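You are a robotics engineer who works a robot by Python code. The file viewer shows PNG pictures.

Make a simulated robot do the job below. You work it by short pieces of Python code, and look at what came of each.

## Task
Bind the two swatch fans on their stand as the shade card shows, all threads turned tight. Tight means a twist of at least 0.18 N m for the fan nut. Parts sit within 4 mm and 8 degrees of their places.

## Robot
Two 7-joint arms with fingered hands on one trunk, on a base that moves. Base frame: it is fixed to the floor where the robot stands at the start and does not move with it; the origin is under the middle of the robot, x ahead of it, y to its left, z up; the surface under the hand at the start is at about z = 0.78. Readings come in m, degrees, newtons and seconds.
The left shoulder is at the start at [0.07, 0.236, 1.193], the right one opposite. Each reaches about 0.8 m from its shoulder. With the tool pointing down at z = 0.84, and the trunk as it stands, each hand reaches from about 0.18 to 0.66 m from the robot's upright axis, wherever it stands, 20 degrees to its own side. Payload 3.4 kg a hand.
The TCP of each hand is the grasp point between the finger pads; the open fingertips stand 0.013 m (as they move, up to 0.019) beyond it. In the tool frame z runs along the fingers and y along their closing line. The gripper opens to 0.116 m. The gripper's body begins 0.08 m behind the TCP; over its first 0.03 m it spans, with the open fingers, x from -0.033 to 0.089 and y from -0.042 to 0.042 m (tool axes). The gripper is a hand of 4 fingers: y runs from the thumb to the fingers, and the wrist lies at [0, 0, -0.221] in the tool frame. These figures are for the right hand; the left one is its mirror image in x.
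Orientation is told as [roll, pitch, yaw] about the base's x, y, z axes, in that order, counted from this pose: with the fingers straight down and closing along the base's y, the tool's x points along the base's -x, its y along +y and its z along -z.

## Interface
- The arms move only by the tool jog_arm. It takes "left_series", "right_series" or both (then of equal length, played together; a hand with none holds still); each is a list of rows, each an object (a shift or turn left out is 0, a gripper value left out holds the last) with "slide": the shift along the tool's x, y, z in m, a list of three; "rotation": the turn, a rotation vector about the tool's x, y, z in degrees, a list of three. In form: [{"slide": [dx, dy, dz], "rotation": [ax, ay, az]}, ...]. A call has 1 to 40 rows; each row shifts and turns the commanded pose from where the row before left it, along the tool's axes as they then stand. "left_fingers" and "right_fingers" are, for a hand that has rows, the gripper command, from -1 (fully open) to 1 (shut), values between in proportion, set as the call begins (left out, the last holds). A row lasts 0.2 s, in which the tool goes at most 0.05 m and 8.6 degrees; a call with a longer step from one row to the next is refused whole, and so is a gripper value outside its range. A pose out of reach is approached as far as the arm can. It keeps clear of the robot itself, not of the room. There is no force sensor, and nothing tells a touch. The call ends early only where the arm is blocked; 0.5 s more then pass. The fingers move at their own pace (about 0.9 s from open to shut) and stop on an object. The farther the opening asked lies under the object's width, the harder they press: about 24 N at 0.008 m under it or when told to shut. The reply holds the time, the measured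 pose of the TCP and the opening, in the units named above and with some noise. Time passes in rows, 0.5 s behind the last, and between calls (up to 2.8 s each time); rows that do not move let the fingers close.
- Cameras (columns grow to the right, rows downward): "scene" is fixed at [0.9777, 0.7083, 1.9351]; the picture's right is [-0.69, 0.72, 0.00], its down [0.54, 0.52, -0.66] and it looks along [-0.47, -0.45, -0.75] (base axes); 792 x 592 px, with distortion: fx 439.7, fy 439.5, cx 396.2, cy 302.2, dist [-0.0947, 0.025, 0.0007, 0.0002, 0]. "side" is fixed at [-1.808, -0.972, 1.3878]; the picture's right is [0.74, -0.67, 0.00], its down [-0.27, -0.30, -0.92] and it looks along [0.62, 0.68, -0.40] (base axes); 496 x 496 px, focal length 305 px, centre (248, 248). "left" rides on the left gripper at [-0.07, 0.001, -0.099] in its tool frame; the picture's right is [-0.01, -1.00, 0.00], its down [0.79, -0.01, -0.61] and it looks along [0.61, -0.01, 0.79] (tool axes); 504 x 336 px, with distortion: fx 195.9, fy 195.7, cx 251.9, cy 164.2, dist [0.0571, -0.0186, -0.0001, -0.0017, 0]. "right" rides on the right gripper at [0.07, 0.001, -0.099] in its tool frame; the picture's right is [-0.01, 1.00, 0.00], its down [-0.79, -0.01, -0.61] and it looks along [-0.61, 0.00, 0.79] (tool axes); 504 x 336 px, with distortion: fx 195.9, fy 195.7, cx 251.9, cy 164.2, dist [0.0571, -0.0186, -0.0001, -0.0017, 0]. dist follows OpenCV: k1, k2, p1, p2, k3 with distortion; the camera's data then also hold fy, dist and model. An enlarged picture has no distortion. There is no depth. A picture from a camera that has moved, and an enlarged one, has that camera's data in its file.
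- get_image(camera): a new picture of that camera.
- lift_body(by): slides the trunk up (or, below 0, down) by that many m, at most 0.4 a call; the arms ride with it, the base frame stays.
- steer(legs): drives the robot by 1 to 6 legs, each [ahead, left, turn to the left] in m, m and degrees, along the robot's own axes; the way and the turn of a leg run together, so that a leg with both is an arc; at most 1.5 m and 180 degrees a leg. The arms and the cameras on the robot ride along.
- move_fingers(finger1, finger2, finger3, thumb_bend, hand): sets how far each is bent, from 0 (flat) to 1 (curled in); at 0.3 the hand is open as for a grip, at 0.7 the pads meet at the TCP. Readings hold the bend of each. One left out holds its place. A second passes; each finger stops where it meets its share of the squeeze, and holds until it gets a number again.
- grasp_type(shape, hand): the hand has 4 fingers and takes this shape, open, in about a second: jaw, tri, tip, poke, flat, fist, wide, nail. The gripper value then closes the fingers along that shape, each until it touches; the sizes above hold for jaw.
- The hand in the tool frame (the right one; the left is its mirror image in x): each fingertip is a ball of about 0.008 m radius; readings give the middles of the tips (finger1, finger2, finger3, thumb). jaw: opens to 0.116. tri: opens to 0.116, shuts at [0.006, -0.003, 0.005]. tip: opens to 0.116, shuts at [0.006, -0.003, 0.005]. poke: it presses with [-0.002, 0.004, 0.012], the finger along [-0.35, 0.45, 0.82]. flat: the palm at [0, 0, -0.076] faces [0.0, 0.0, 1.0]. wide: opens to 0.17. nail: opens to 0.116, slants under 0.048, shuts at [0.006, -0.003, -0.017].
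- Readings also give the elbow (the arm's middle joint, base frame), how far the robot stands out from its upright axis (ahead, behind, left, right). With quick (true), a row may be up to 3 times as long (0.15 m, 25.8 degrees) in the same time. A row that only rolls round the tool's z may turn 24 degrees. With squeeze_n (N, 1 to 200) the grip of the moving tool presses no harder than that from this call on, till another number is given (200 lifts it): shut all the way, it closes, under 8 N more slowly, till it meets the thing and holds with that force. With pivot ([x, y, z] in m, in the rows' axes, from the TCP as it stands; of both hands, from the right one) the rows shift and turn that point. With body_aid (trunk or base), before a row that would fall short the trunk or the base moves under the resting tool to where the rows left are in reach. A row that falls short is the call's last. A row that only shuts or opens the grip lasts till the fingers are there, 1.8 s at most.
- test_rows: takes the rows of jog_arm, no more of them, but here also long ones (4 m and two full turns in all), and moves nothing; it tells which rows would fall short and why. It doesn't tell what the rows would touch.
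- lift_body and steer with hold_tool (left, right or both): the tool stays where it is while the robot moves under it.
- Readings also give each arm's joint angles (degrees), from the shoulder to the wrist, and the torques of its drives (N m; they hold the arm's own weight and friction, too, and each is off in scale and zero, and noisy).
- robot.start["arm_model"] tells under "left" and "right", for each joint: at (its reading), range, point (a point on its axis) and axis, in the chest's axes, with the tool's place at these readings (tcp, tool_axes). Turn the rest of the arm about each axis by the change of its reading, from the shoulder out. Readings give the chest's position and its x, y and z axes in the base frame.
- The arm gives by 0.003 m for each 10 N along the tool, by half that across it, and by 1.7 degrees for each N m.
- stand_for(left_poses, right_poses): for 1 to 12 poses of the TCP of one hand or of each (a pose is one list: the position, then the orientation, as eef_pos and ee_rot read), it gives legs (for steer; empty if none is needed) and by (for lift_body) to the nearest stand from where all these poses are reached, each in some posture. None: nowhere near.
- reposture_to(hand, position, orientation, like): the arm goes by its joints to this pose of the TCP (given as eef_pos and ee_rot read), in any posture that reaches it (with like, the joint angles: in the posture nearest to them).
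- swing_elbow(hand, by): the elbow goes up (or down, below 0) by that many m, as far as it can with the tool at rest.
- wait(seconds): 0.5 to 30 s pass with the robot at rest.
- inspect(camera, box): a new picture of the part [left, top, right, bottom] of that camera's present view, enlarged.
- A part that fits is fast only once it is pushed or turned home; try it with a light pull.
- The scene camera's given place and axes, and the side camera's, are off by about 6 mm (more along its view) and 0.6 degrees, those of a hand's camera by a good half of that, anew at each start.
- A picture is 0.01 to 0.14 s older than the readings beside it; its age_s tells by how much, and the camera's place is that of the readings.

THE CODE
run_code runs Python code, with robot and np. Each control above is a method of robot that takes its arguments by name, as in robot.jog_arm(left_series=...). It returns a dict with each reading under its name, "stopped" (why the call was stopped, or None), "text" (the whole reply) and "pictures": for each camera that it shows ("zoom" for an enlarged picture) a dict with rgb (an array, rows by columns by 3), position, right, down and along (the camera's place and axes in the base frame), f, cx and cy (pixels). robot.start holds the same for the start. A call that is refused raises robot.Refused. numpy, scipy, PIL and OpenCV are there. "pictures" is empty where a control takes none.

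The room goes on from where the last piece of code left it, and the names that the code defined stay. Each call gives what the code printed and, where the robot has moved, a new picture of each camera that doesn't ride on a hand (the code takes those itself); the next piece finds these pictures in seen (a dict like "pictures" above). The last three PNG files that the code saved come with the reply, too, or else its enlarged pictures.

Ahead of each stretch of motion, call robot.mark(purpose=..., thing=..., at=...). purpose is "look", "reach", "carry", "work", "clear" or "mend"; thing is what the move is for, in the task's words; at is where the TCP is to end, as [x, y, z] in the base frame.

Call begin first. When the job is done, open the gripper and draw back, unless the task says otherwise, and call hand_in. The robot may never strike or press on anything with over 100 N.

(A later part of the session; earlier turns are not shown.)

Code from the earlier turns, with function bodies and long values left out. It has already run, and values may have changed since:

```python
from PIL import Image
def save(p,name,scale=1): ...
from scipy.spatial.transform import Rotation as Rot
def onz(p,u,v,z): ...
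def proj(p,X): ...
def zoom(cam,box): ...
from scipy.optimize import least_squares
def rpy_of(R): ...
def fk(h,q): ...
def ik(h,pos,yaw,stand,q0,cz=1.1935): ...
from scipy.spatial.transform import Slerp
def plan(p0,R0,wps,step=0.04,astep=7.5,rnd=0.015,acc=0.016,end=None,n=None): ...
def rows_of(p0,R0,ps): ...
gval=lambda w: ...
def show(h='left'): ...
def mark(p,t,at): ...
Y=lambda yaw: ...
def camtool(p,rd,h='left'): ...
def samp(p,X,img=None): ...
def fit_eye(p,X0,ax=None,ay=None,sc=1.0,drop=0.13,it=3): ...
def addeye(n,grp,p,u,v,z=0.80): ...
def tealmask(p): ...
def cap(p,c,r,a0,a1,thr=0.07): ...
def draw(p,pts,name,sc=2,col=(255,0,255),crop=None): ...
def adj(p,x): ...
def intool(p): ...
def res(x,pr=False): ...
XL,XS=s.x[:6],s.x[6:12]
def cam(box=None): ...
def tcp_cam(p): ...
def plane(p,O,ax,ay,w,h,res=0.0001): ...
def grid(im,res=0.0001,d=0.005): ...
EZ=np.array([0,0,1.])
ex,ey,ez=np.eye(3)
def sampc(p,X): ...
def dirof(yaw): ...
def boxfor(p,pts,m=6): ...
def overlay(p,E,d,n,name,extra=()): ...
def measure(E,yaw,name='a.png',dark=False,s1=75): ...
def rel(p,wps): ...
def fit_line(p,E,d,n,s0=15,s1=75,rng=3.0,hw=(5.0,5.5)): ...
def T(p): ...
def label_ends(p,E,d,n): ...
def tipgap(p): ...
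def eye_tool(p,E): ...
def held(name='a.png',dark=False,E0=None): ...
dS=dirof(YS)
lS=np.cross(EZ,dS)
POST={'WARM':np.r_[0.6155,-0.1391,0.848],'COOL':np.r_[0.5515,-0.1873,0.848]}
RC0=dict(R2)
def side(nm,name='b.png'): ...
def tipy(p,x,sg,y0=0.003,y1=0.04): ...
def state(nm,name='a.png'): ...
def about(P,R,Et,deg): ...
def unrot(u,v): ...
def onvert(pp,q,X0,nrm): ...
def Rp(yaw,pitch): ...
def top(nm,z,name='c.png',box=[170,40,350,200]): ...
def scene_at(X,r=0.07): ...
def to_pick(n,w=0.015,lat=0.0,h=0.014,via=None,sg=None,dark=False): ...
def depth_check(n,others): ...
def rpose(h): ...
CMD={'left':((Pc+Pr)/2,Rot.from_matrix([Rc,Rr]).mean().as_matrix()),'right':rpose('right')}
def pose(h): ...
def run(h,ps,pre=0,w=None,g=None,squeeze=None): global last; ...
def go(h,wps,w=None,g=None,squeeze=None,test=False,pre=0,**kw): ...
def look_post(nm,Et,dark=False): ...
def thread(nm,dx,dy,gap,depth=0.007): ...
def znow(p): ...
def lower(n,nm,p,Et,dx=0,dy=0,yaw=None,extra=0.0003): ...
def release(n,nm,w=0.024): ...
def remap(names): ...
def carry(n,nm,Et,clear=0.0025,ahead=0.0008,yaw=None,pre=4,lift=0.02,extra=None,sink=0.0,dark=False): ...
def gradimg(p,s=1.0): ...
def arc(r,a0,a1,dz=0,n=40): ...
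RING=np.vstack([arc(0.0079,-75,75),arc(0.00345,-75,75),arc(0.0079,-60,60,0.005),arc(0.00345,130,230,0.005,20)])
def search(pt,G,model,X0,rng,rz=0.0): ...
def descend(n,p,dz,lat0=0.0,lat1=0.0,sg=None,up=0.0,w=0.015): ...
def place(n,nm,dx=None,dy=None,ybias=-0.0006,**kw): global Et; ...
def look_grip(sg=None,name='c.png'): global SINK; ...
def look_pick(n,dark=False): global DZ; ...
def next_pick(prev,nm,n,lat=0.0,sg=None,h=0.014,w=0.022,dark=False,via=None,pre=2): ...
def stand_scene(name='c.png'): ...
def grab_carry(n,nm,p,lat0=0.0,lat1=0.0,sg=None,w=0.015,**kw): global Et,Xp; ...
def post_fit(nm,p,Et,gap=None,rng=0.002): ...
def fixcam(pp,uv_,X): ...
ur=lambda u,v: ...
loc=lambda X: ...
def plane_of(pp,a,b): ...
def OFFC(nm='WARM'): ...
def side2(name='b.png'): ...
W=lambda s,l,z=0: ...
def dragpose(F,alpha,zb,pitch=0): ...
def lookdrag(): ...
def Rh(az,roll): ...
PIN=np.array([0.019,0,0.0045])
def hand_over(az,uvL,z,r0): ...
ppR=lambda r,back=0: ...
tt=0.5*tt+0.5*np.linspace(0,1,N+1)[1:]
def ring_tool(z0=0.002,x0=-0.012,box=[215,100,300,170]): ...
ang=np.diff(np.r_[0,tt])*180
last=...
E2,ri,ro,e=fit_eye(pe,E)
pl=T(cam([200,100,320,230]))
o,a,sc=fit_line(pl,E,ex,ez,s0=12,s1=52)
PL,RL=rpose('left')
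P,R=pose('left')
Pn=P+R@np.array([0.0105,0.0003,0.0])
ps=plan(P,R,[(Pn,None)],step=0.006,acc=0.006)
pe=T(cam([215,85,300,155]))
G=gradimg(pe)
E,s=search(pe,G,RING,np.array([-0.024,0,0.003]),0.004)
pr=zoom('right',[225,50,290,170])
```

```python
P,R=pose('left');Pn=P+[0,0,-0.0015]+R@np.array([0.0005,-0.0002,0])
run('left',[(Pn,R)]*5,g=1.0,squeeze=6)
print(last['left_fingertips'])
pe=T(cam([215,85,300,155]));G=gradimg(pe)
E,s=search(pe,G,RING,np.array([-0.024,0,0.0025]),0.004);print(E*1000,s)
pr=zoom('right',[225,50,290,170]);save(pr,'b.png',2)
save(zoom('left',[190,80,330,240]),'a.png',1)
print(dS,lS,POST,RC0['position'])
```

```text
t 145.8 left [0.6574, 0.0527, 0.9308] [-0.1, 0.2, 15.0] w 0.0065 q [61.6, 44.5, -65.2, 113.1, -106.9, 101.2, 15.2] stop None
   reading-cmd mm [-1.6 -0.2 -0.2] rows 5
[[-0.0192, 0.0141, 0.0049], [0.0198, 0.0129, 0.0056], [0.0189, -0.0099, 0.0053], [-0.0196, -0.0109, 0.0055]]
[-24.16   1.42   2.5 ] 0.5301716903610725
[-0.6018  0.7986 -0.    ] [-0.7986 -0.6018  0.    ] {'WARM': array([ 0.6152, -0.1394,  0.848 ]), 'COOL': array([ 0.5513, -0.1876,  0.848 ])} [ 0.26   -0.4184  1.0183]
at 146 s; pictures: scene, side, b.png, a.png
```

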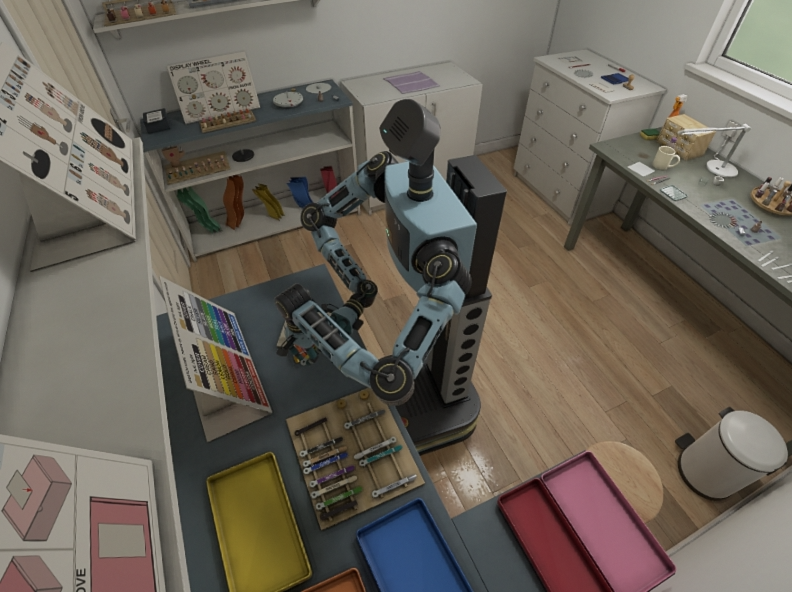

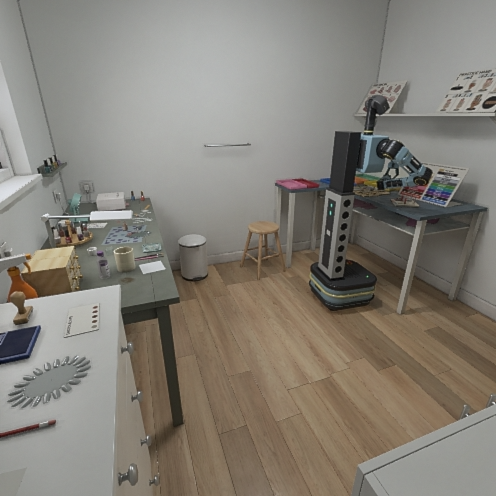

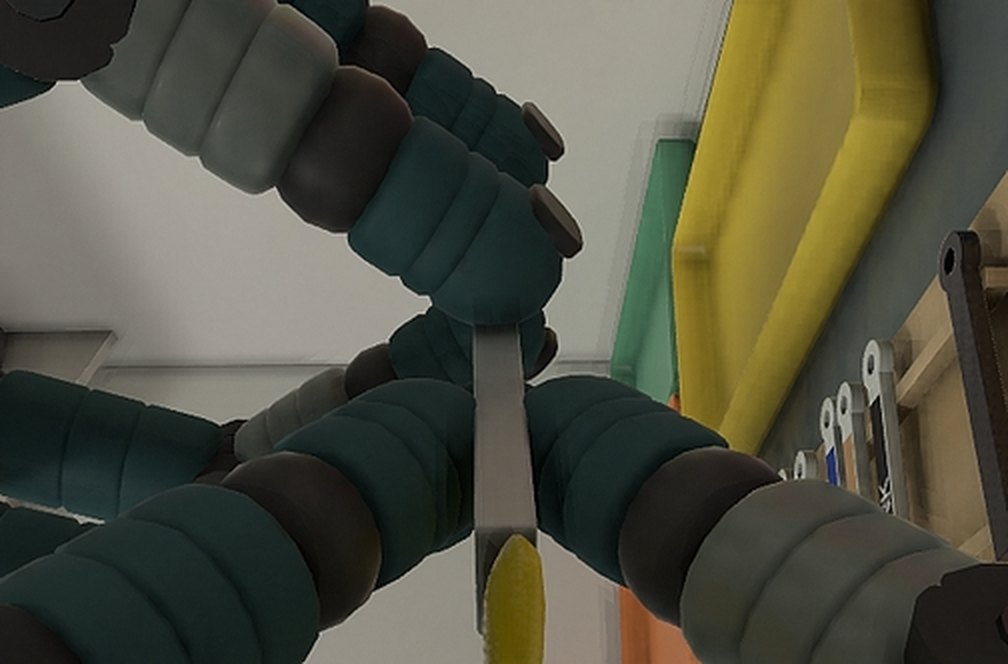

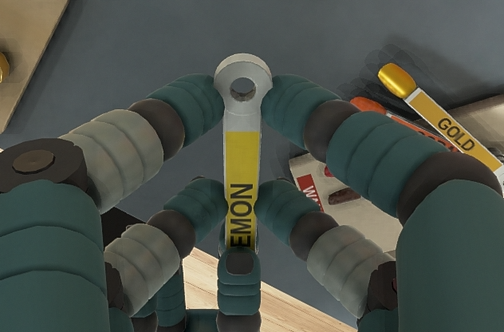

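```python
def fdir(a): return np.cos(np.radians(a))*dS-np.sin(np.radians(a))*lS     # direction of a stick opened by a degrees
def fpush(a): return np.sin(np.radians(a))*dS+np.cos(np.radians(a))*lS
def sweep_pose(a,z,gap=0.0,r=0.072,nm='WARM'):
    """right hand: leading pair's flank touches a stick that stands a degrees open"""
    X=POST[nm]+r*fdir(a)-(0.0055+0.008+0.019+gap)*fpush(a);X[2]=z
    d=fpush(a);return X,Y(np.degrees(np.arctan2(-d[1],-d[0])))
for a in(60,30,0): print(sweep_pose(a,0.807)[0],rpy_of(sweep_pose(a,0.807)[1]))
Hs,Rs_=sweep_pose(58,0.875,gap=0.008)
B,RB=ppR(-90,0.065)
sl=Slerp([0,1],Rot.from_matrix([RB,Rs_]))
wpsS=[(B,RB),(np.array([0.535,-0.03,0.925]),sl(0.3).as_matrix()),(np.array([0.58,-0.10,0.915]),sl(0.8).as_matrix()),(Hs+[-0.02,-0.005,0.015],Rs_),(Hs,None)]
ps=plan(*pose('right'),wpsS,step=0.046,astep=8.2);print(len(ps))
for P,R in ps[::2]: print(np.round(P,3),np.round(P-0.221*R[:,2],3),np.round(P+0.089*R[:,0]-0.1*R[:,2],3))
print(go('right',wpsS,test=True,step=0.046,astep=8.2))
```

```text
[ 0.6733 -0.0859  0.807 ] [  0.   0. -23.]
[ 0.6387 -0.064   0.807 ] [0. 0. 7.]
[ 0.5979 -0.0624  0.807 ] [ 0.  0. 37.]
21
[0.59  0.052 0.927] [ 0.377 -0.005  0.927] [ 0.517 -0.06   0.927]
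[0.543 0.03  0.927] [ 0.326 -0.012  0.936] [ 0.461 -0.076  0.924]
[0.539 0.003 0.926] [ 0.321 -0.001  0.962] [ 0.439 -0.085  0.921]
[ 0.536 -0.024  0.925] [0.328 0.005 0.994] [ 0.42  -0.091  0.924]
[ 0.543 -0.042  0.923] [0.355 0.01  1.027] [ 0.417 -0.086  0.93 ]
[ 0.553 -0.059  0.921] [0.395 0.008 1.059] [ 0.423 -0.08   0.941]
[ 0.564 -0.075  0.919] [ 0.44  -0.006  1.088] [ 0.435 -0.076  0.956]
[ 0.574 -0.091  0.916] [ 0.489 -0.031  1.111] [ 0.453 -0.076  0.972]
[ 0.599 -0.098  0.909] [ 0.553 -0.058  1.121] [ 0.492 -0.072  0.985]
[ 0.645 -0.093  0.894] [ 0.635 -0.083  1.115] [ 0.555 -0.062  0.989]
[ 0.679 -0.087  0.875] [ 0.679 -0.087  1.096] [ 0.596 -0.055  0.975]
every row is in reach
right fingertips at the last pose, as now bent (base frame): [[0.664, -0.07, 0.872], [0.697, -0.088, 0.873], [0.693, -0.098, 0.873], [0.658, -0.084, 0.872]]
at 146 s; pictures: scene, side
```

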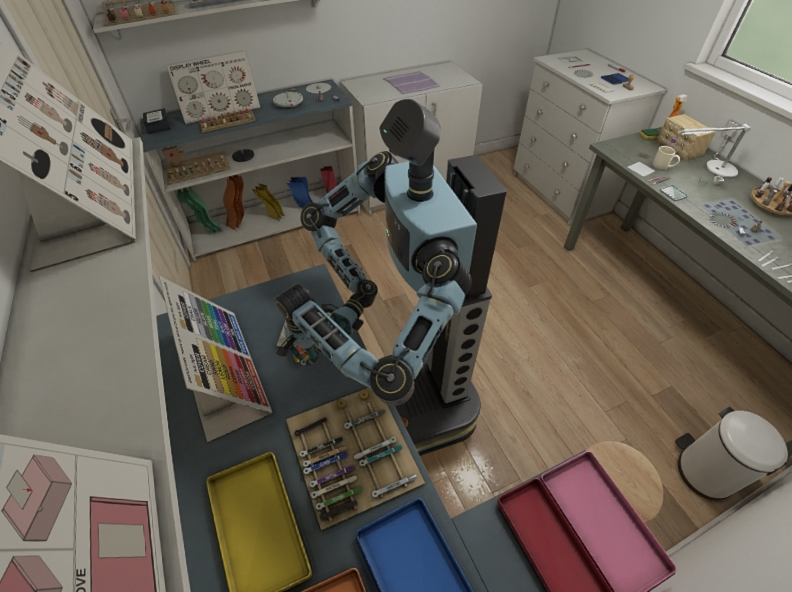

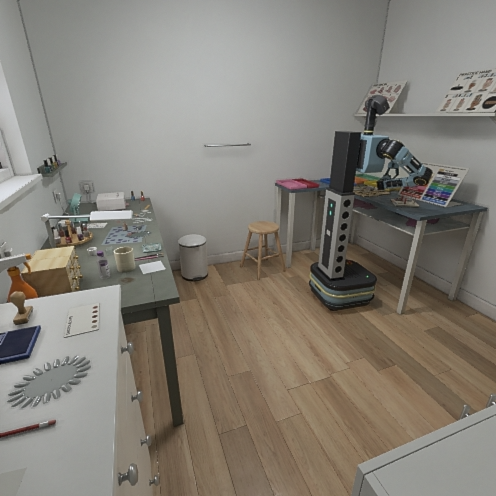

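```python
B,RB=ppR(-90,0.075)
wpsS[0]=(B,RB);wpsS[1]=(np.array([0.53,-0.03,0.925]),wpsS[1][1])
mark('mend','warm swatch fan',Hs)
go('right',wpsS,w=0.022,pre=2,step=0.046,astep=8.2,rnd=0.012)
pr=robot.get_image(camera='right')['pictures']['right'];save(pr,'b.png',2)
Image.fromarray(grid(plane(pr,W(50,-40,0.803),dS,-lS*-1,0.16,0.16,0.0002),0.0002,0.01)).save('c.png')
save(cam([170,60,430,260]),'a.png',2)
print(last['left_fingertips'],last['right_fingertips'])
```

```text
t 152.1 right [0.6775, -0.0848, 0.8785] [-0.5, -0.1, -20.9] w 0.021 q [52.0, -10.7, -46.1, 61.1, 29.7, -105.1, -49.5] stop None
   reading-cmd mm [-1.4  1.9  3.5] rows 24
[[-0.0193, 0.0129, 0.0044], [0.0187, 0.0119, 0.0038], [0.0196, -0.0093, 0.004], [-0.0196, -0.0111, 0.0044]] [[0.0196, 0.0198, 0.0045], [-0.0194, 0.0182, 0.0052], [-0.0194, -0.0189, 0.0053], [0.0197, -0.0188, 0.0045]]
at 152 s; pictures: scene, side, b.png, c.png, a.png
```

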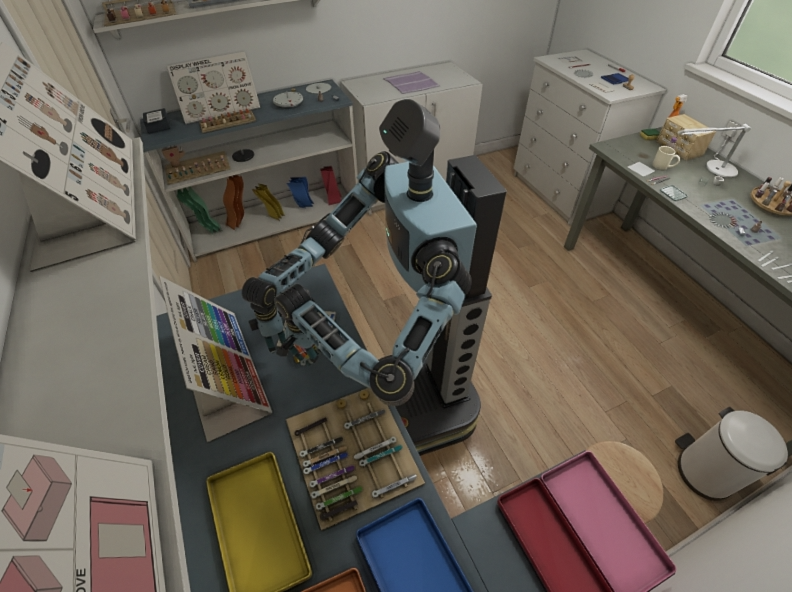

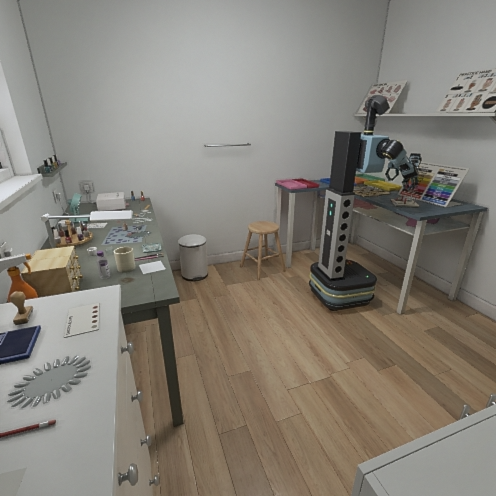

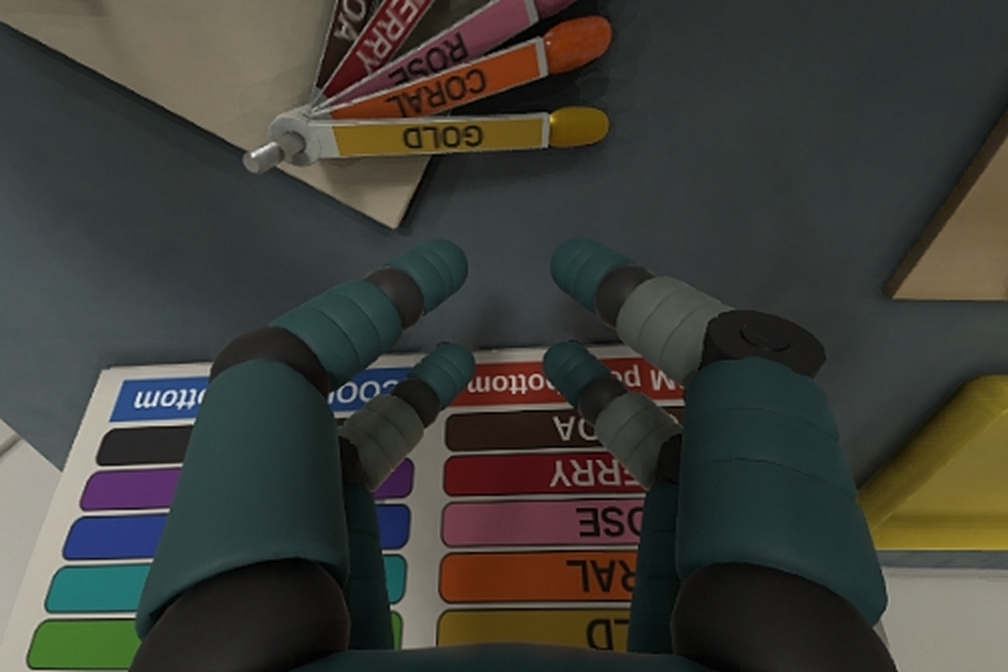

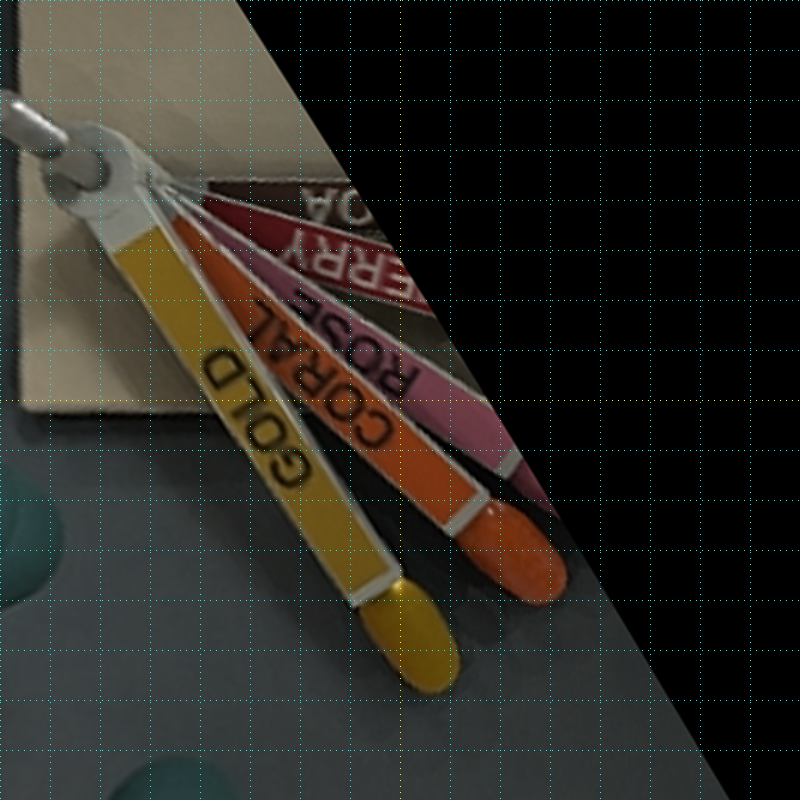

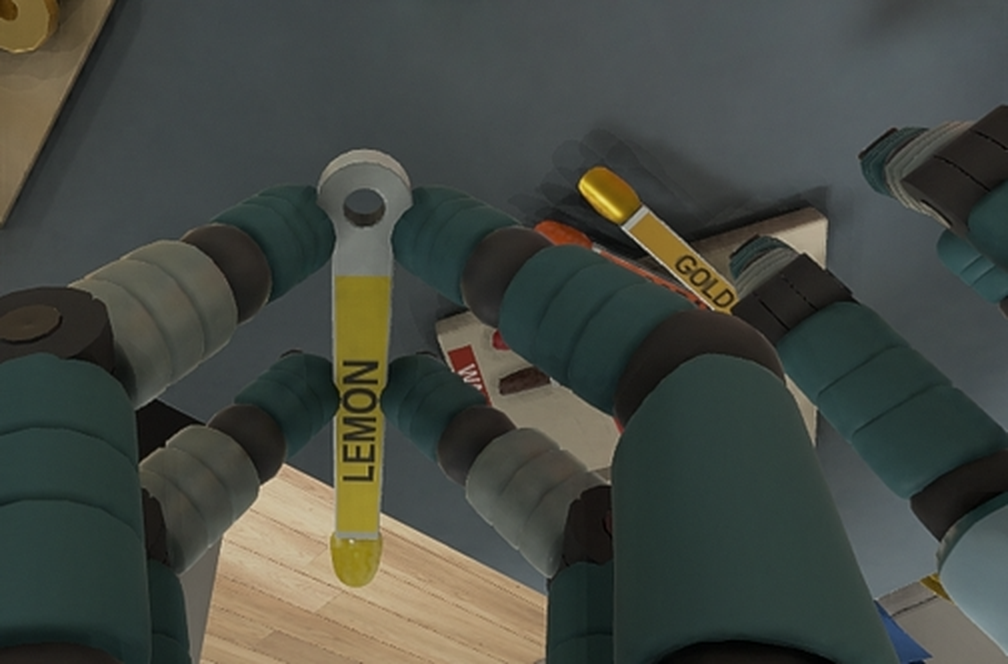

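```python
pr=zoom('right',[110,0,320,130]);save(pr,'b.png',2)
pl=cam([300,90,390,160]);save(pl,'a.png',2)
print(proj(pr,POST['WARM'])*2)
```

```text
[[ 96.2856 379.2114]]
at 152 s; pictures: b.png, a.png
```

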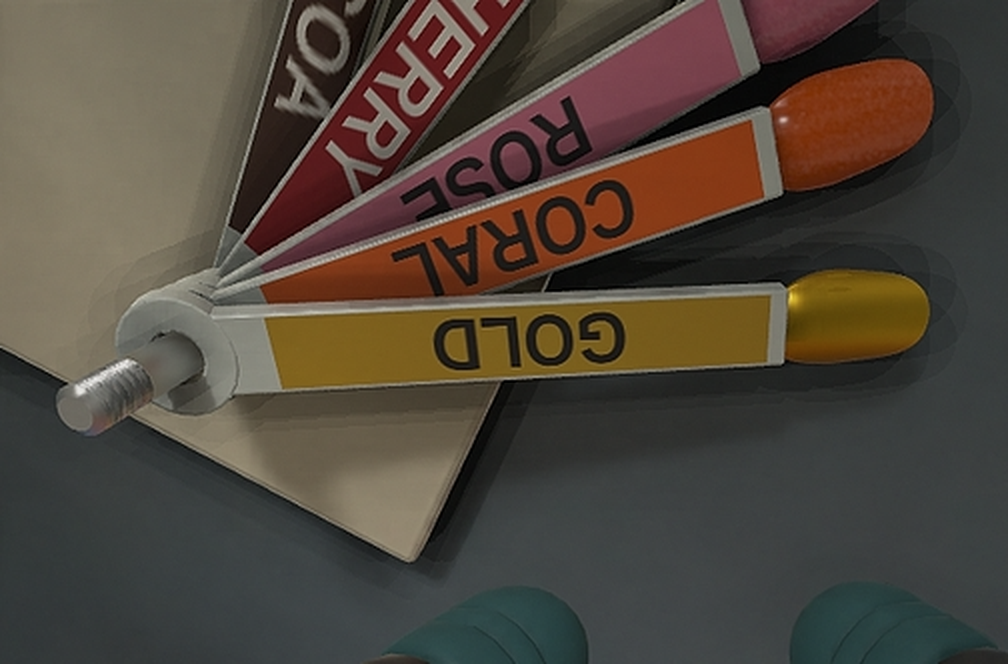

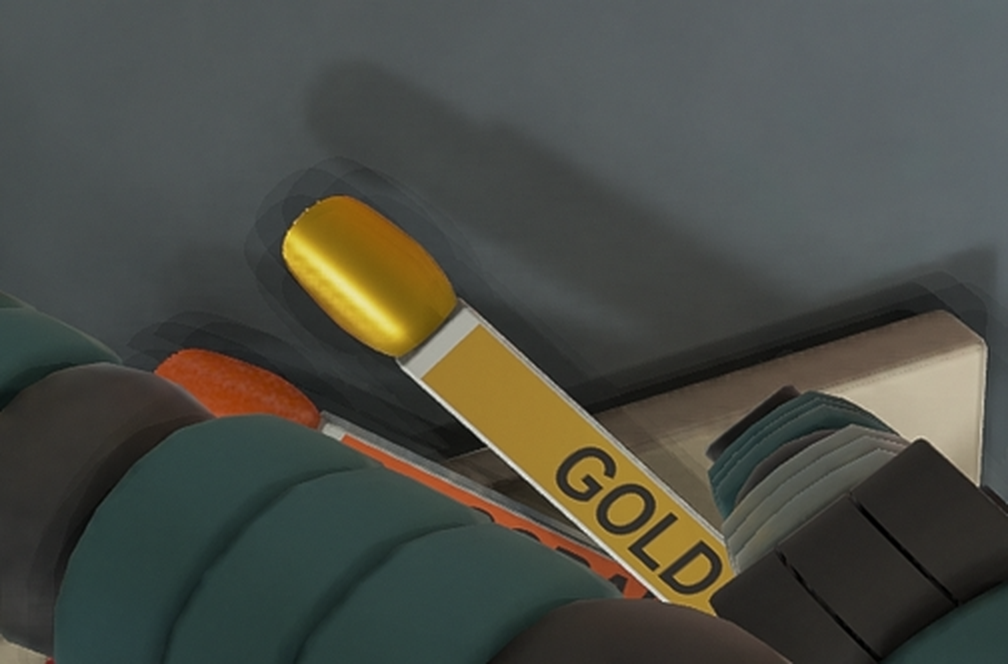

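```python
h=lambda u,v:((u+.5)/2-.5,(v+.5)/2-.5)
Cn=onz(pl,*h(985,342),0.792);print('corner',loc(Cn))
def res(x):
    q=adj(pr,np.r_[x[:3],0,0,0]);r=[]
    r+=list(proj(q,POST['WARM'])[0]-h(76,411));r+=list(proj(q,Cn)[0]-h(412,560))
    A=onz(pl,*h(397,360),x[3]);Bq=onz(pl,*h(468,307),x[3])
    r+=list(proj(q,A)[0]-h(784,285));r+=list(proj(q,Bq)[0]-h(783,364))
    return np.array(r)
s=least_squares(res,[0,0,0,0.8],x_scale=0.001);print(s.x*1000,s.fun)
q=adj(pr,np.r_[s.x[:3],0,0,0]);print('shift in base',(q['position']-pr['position'])*1000)
A=(onz(pl,*h(397,360),s.x[3])+onz(pl,*h(468,307),s.x[3]))/2;a_=loc(A);print(a_,np.hypot(*a_[:2]),np.degrees(np.arctan2(-a_[1],a_[0])))
# fingertips in the right picture
full=robot.get_image(camera='right');PR,RR=np.array(full['right_eef_pos']) if 'right_eef_pos' in full else rpose('right')[0],rpose('right')[1]
pz=zoom('right',[190,105,320,200])
pts=[]
for f in last['right_fingertips']:
    c=rpose('right')[0]+RR@np.array(f);v=c-pz['position'];v/=np.linalg.norm(v);u1=np.cross(v,EZ);u1/=np.linalg.norm(u1);u2=np.cross(v,u1)
    pts+= [c+0.008*(np.cos(t)*u1+np.sin(t)*u2) for t in np.linspace(0,6.28,40)]
draw(pz,proj(pz,np.array(pts)),'c.png')
print(rpose('right')[1].T@(pz['position']-rpose('right')[0]))
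```

```text
corner [-26.6687 -39.5288 792.    ]
[ -1.5284  -6.5897   6.4746 801.9356] [ 0.5253 -0.0693 -1.2341  0.9313  2.9406  0.9476 -2.7493 -1.6674]
shift in base [-1.7689 -1.0463 -9.1355]
[ 46.7629 -74.9613 801.9356] 88.35136105308176 58.04295696674303
[ 0.0696  0.001  -0.0982]
at 152 s; pictures: c.png
```

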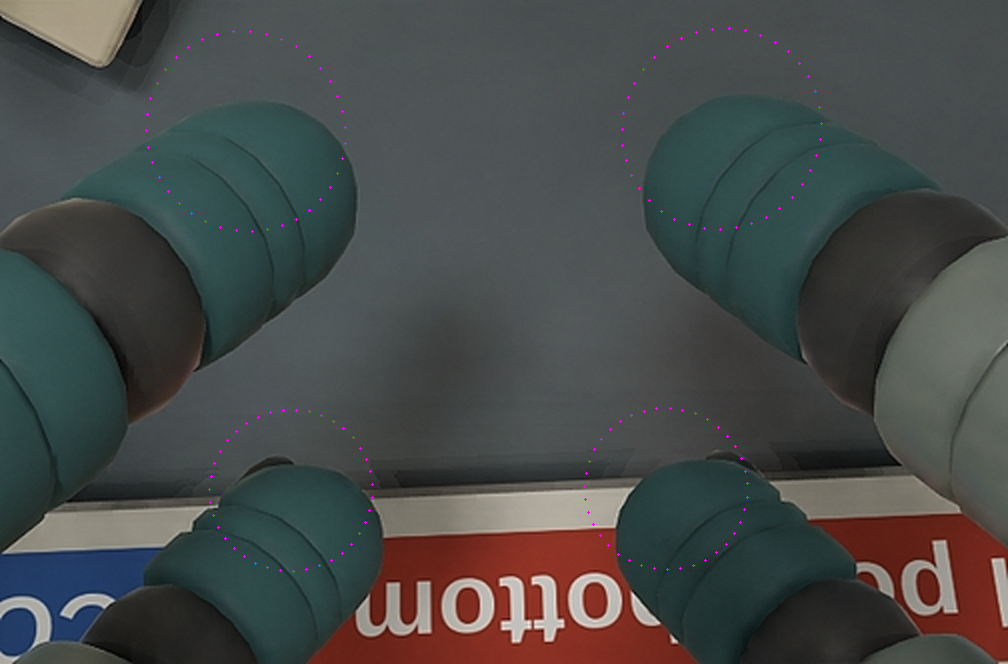

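```python
XR=np.array([-0.0013,-0.0062,0.0065,0,0,0])
def camR(box=None):
    p=robot.get_image(camera='right')['pictures']['right'] if box is None else zoom('right',box)
    return adj(p,XR)
oR=np.array([0.001,-0.001,-0.002])
def SP(a,z,gap=0.0): X,R=sweep_pose(a,z,gap,r=0.073);return X+oR,R
wps=[SP(58,0.812,0.007),SP(58,0.806,0.004)]+[SP(a,0.806+(58-a)*0.00012) for a in(56,50,44,38)]
mark('mend','warm swatch fan',SP(0,0.809)[0])
ps=plan(*pose('right'),wps[:1],step=0.025,acc=0.014,end=0.012)
ps+=plan(*wps[0],wps[1:],step=0.008,astep=6,acc=0.012,end=0.006,rnd=0.002)
run('right',ps,w=0.006)
pr=camR([110,0,370,170]);save(pr,'b.png',2)
save(cam([270,70,430,220]),'a.png',2)
print(last['right_fingertips'],last['right_joint torques'])
```

```text
t 155.3 right [0.651, -0.0669, 0.8081] [-0.4, -0.3, -1.0] w 0.0052 q [44.2, -6.8, -53.4, 65.1, 30.4, -97.9, -65.5] stop None
   reading-cmd mm [1.  1.1 1.7] rows 10
[[0.0191, 0.011, 0.0048], [-0.0189, 0.0101, 0.0047], [-0.0186, -0.0101, 0.0046], [0.0192, -0.0113, 0.0044]] [13.39, -4.49, 2.62, 5.34, 0.01, -0.24, 0.05]
at 155 s; pictures: scene, side, b.png, a.png
```

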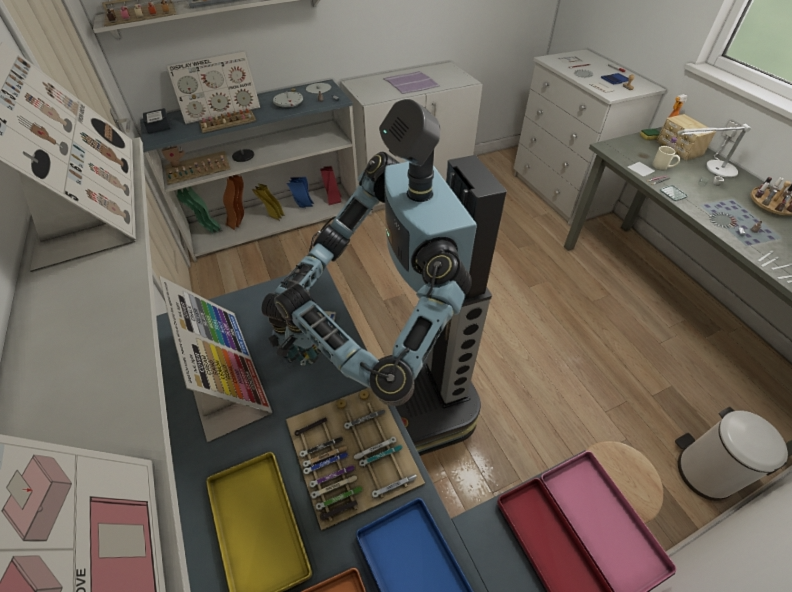

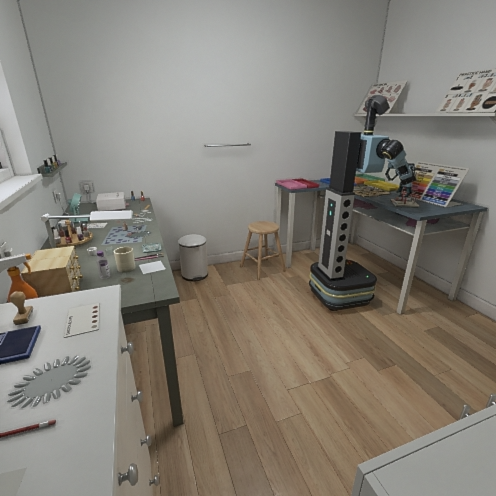

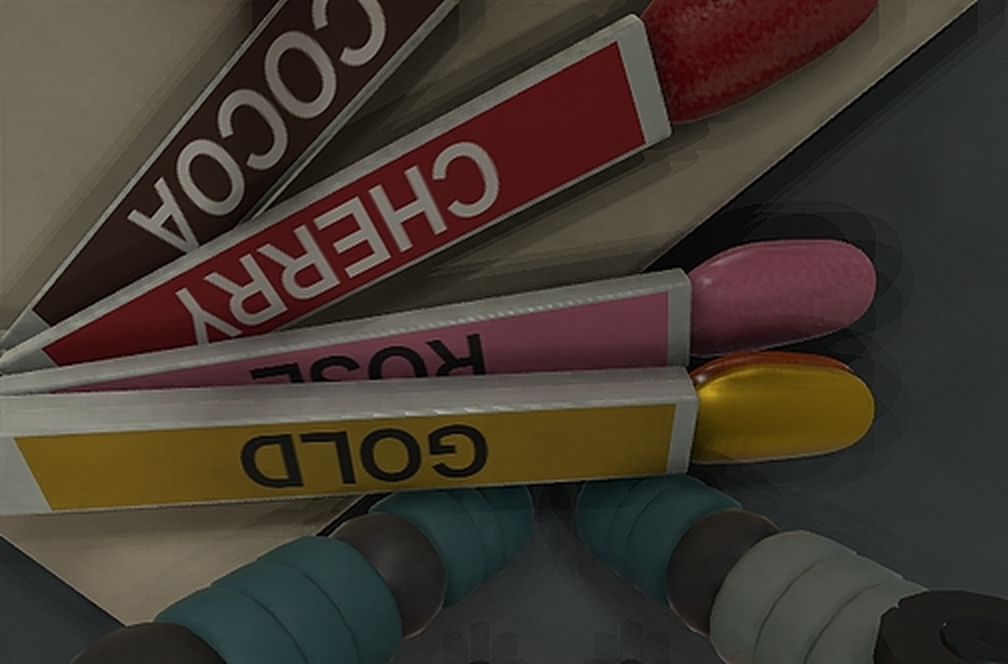

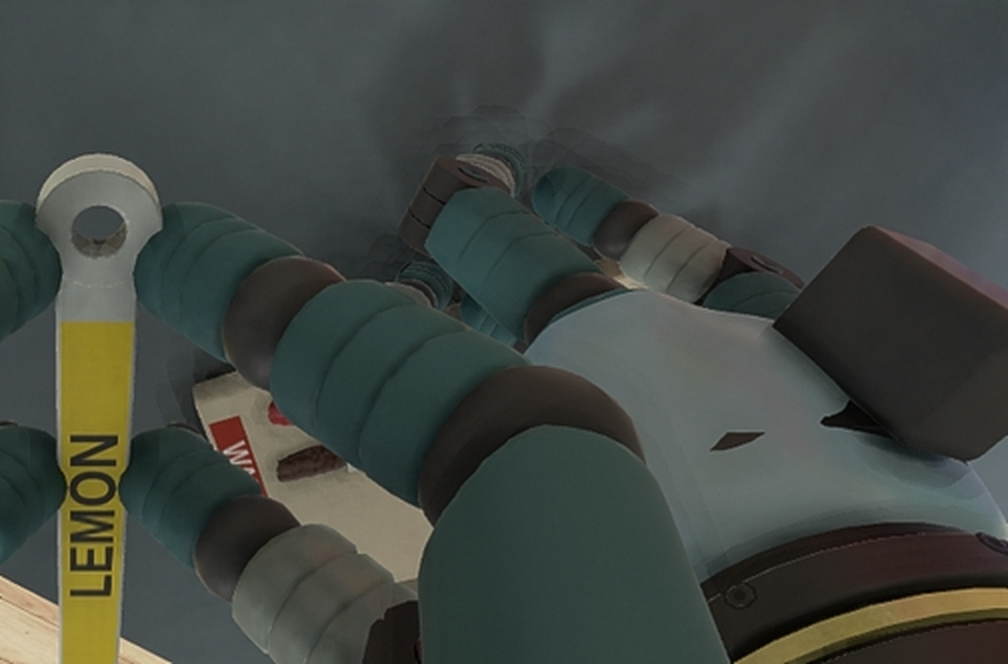

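```python
oR=np.array([0.0,-0.001,-0.002])
wps=[SP(a,0.8084) for a in(32,26,20,14,8,2.5)]
go('right',wps,step=0.008,astep=6,acc=0.012,end=0.004,rnd=0.002)
pr=camR([110,0,370,170]);save(pr,'b.png',2)
Image.fromarray(grid(plane(pr,W(60,0,0.817),dS,lS,0.13,0.06,0.00013),0.00013,0.005)).save('c.png')
print(last['right_fingertips'],last['right_joint torques'],loc(rpose('right')[0]))
```

```text
t 157.3 right [0.5987, -0.0601, 0.8081] [-0.3, -0.1, 34.8] w 0.0052 q [41.3, 3.4, -60.8, 82.8, 37.1, -100.6, -91.6] stop None
   reading-cmd mm [-2.   1.8  1.7] rows 7
[[0.0191, 0.011, 0.0048], [-0.0189, 0.0101, 0.0047], [-0.0186, -0.0101, 0.0046], [0.0192, -0.0113, 0.0044]] [12.49, -4.2, 3.96, 4.21, 0.01, -0.12, 0.05] [ 73.3256 -34.5441 808.1   ]
at 157 s; pictures: scene, side, b.png, c.png
```

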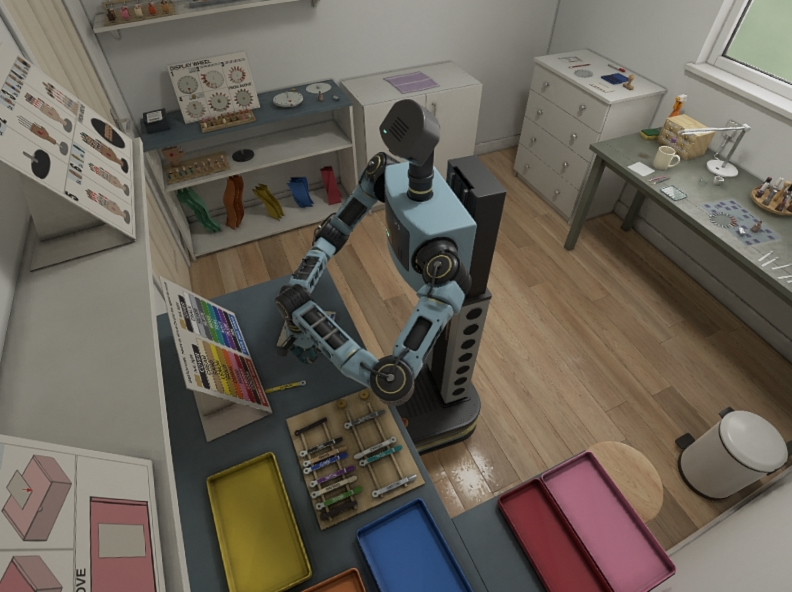

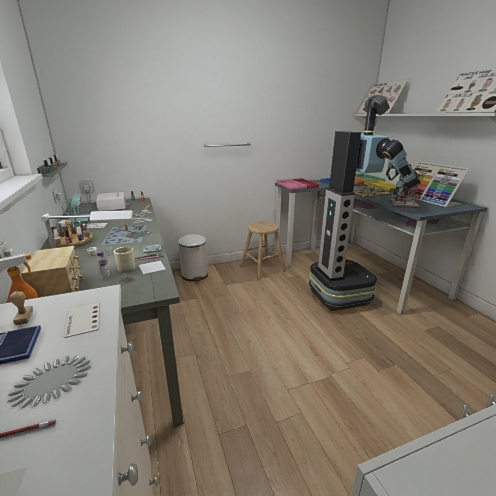

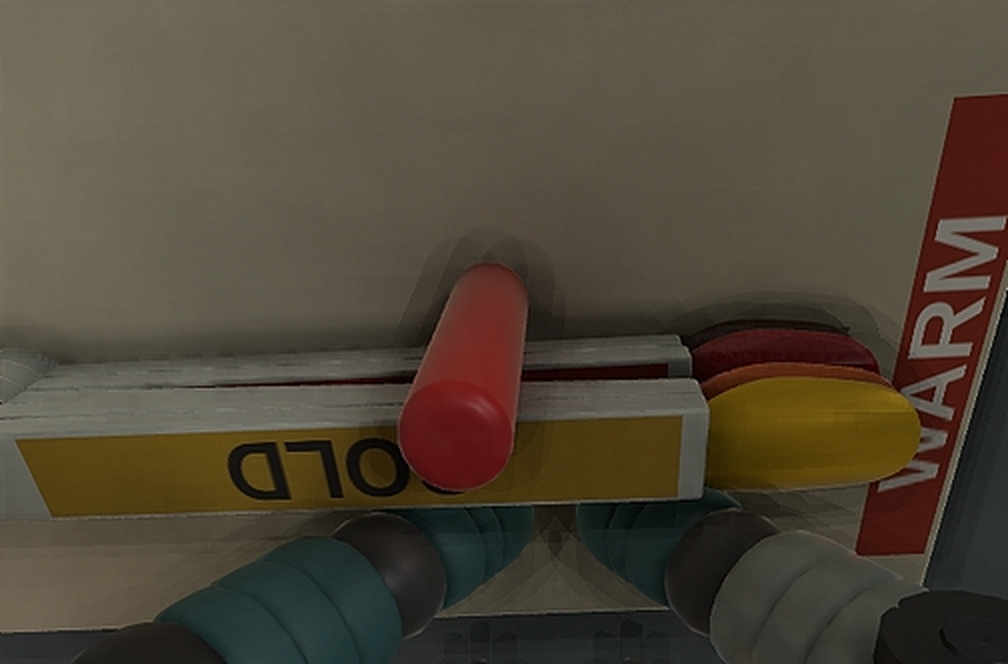

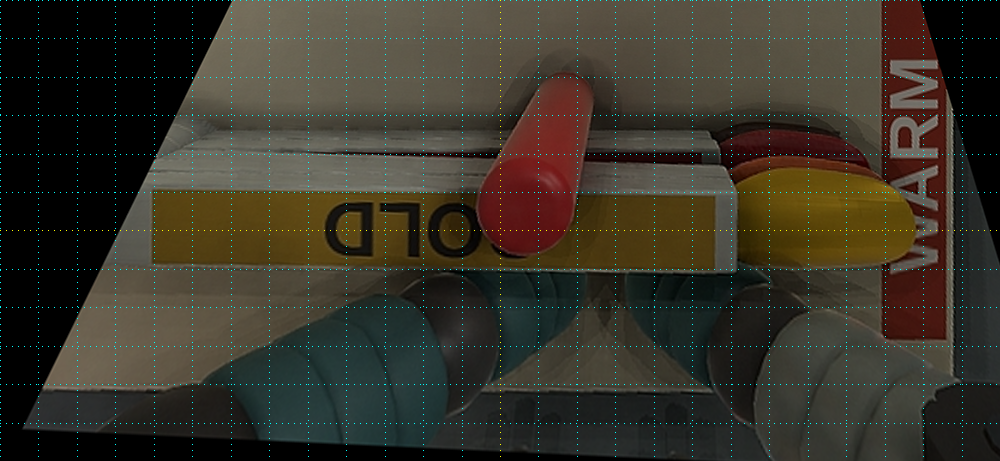

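```python
ps=adj(zoom('scene',[245,355,325,415]),XS);save(ps,'c.png',2)
p=cam();save(p,'a.png',2)
print(last['text'])
```

```text
t: 157.3
left_eef_pos: [0.6577, 0.0528, 0.9307]
left_ee_rot: [-0.1, 0.2, 15.0]
left_gripper_width: 0.0011
left_shape: jaw
left_bend: [0.7, 0.71, 0.71, 0.71]
left_fingertips: [[-0.0195, 0.0076, 0.0036], [0.0188, 0.0072, 0.0046], [0.0191, -0.0074, 0.0041], [-0.0185, -0.006, 0.0034]]
left_joint angles: [61.6, 44.5, -65.1, 113.2, -106.9, 101.2, 15.3]
left_joint torques: [10.67, 0.92, 5.17, 1.26, -0.06, 0.06, 0.05]
left_elbow: [0.6276, 0.3511, 1.103]
right_eef_pos: [0.5987, -0.0601, 0.8081]
right_ee_rot: [-0.3, -0.1, 34.8]
right_gripper_width: 0.0052
right_shape: jaw
right_bend: [0.68, 0.68, 0.68, 0.68]
right_fingertips: [[0.0191, 0.011, 0.0048], [-0.0189, 0.0101, 0.0047], [-0.0186, -0.0101, 0.0046], [0.0192, -0.0113, 0.0044]]
right_joint angles: [41.3, 3.4, -60.8, 82.8, 37.1, -100.6, -91.6]
right_joint torques: [12.49, -4.2, 3.96, 4.21, 0.01, -0.12, 0.05]
right_elbow: [0.3335, -0.2109, 0.9956]
right joints allow a turn about the tool's z of: [110.0, -90.0]
trunk travel left (down, up): [-0.7, 0.24]
robot x, y, heading: [0.2059, 0.1134, -27.7]
stands out: [0.505, 0.263, 0.481, 0.301]
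chest position: [0.2103, 0.1112, 1.1941]
chest axes: [[0.8858, -0.4641, -0.0028], [0.4641, 0.8858, -0.0008], [0.0028, -0.0005, 1.0]]
at 157 s; pictures: c.png, a.png
```

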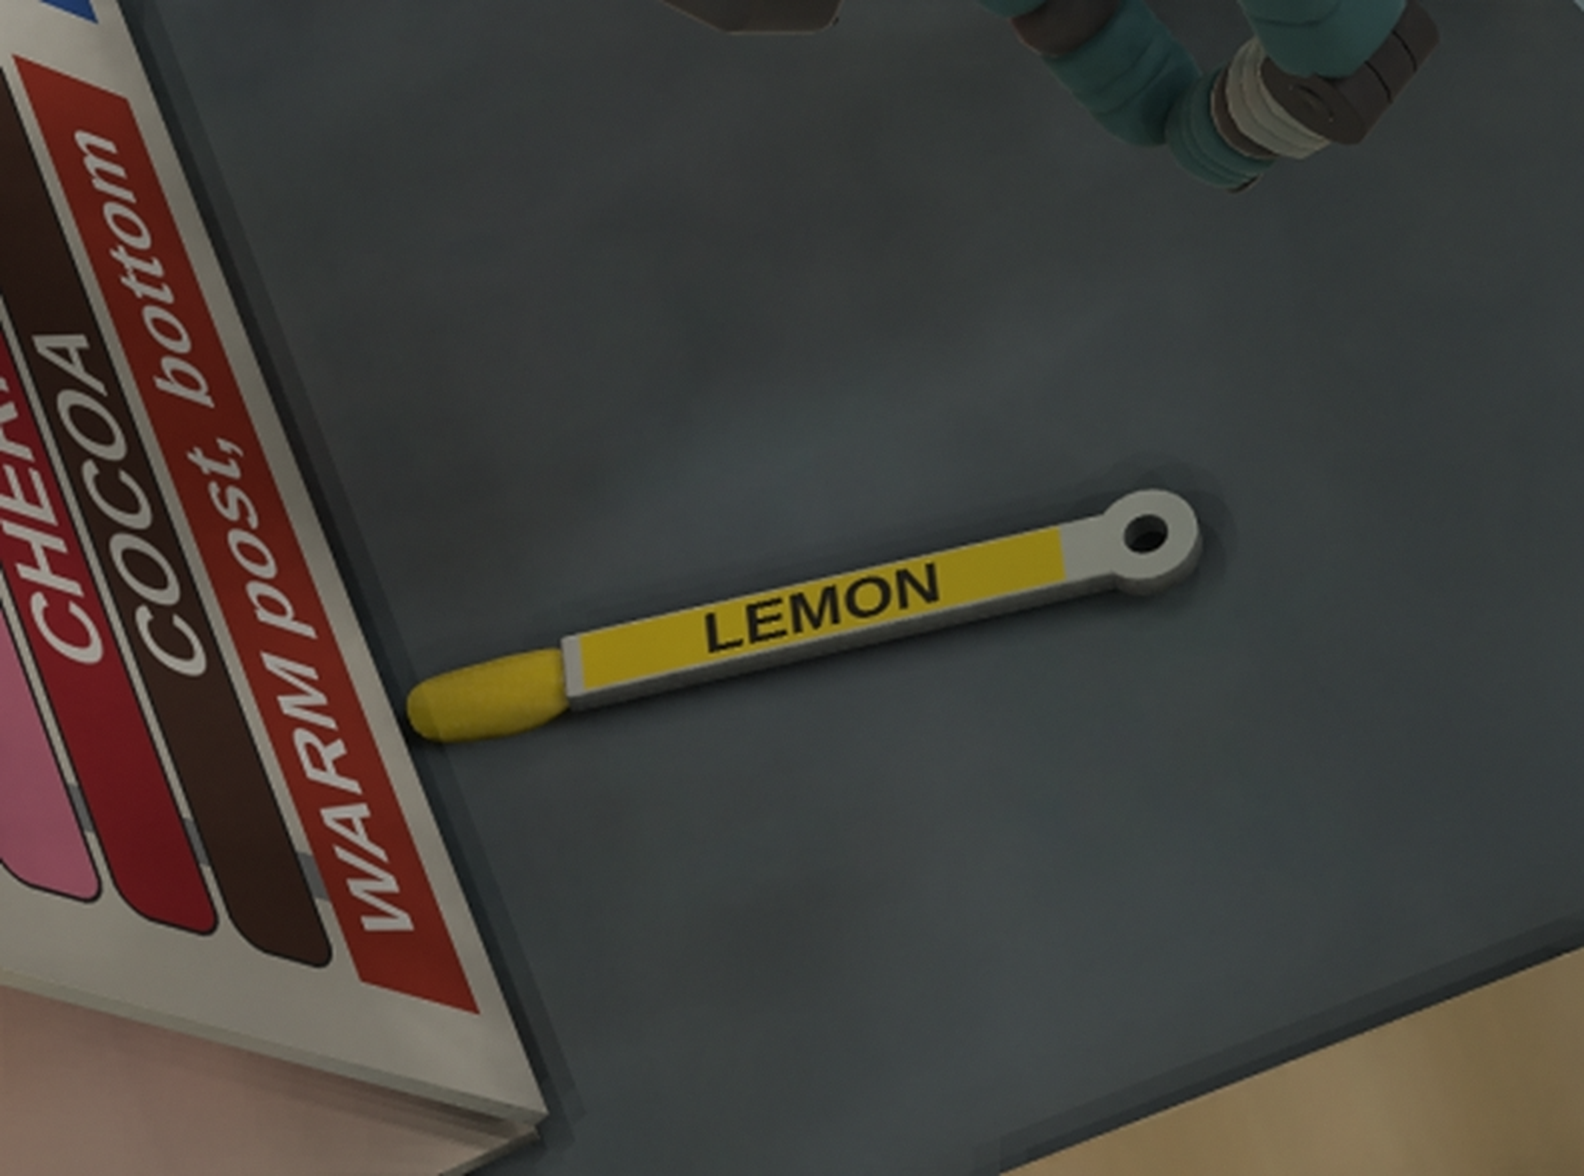

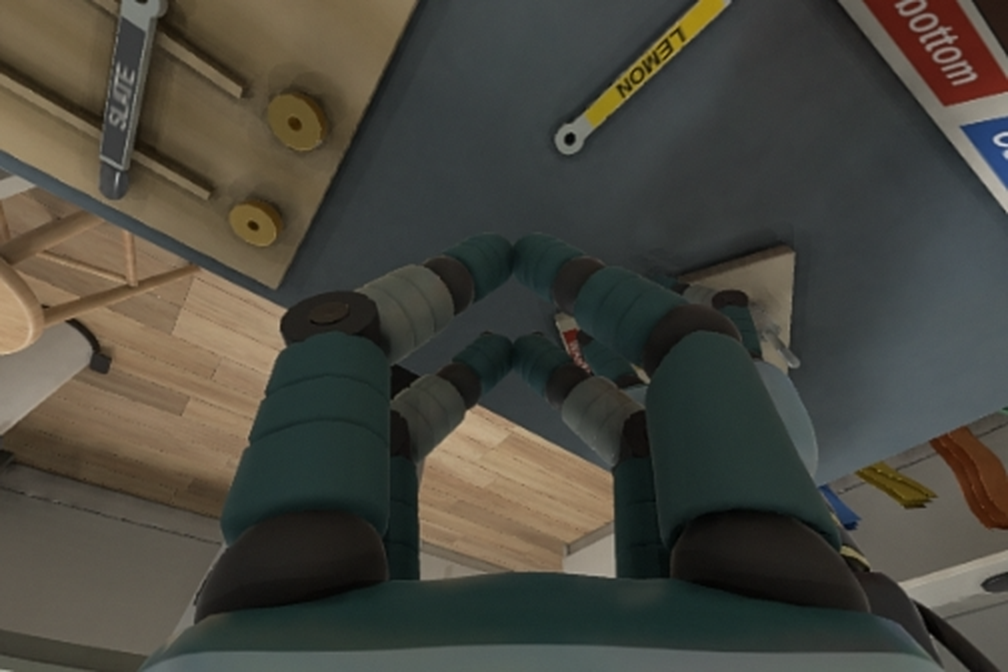

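```python
go('right',[SP(0.3,0.8084)],step=0.002,acc=0.004,rnd=0)
pr=camR([110,0,370,170]);save(pr,'b.png',2)
print(last['right_fingertips'],last['right_joint torques'],loc(rpose('right')[0]))
import os;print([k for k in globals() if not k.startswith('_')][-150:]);print(os.listdir('.'))
```

```text
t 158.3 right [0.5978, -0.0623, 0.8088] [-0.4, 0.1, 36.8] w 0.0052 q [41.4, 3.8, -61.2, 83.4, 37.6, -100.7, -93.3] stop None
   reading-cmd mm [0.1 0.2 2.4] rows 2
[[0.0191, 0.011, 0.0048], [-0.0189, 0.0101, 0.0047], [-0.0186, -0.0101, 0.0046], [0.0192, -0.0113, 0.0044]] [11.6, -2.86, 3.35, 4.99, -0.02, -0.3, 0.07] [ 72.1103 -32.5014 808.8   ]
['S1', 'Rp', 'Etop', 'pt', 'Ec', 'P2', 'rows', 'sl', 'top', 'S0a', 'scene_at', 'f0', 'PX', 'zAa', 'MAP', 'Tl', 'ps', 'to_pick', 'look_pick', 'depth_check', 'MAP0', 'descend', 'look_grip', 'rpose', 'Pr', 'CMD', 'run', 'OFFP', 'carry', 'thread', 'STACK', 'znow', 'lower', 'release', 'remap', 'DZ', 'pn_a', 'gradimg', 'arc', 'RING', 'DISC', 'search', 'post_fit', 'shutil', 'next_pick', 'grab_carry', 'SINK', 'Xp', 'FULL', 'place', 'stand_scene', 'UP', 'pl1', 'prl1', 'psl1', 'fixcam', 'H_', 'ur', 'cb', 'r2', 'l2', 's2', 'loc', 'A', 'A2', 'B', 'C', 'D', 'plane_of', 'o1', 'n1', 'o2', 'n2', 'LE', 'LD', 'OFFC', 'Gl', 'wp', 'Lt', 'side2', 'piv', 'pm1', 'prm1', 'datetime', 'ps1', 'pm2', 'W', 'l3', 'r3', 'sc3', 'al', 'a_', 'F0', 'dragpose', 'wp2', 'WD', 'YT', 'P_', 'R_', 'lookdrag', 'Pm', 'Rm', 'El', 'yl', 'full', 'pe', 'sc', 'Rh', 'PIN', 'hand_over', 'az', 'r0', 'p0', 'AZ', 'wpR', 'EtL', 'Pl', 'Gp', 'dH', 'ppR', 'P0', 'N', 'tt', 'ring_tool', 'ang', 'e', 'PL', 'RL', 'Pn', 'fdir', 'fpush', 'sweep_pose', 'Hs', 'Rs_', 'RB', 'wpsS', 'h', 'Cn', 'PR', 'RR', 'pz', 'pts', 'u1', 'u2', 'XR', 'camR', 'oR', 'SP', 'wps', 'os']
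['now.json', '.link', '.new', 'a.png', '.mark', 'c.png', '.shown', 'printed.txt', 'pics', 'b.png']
at 159 s; pictures: scene, side, b.png
```

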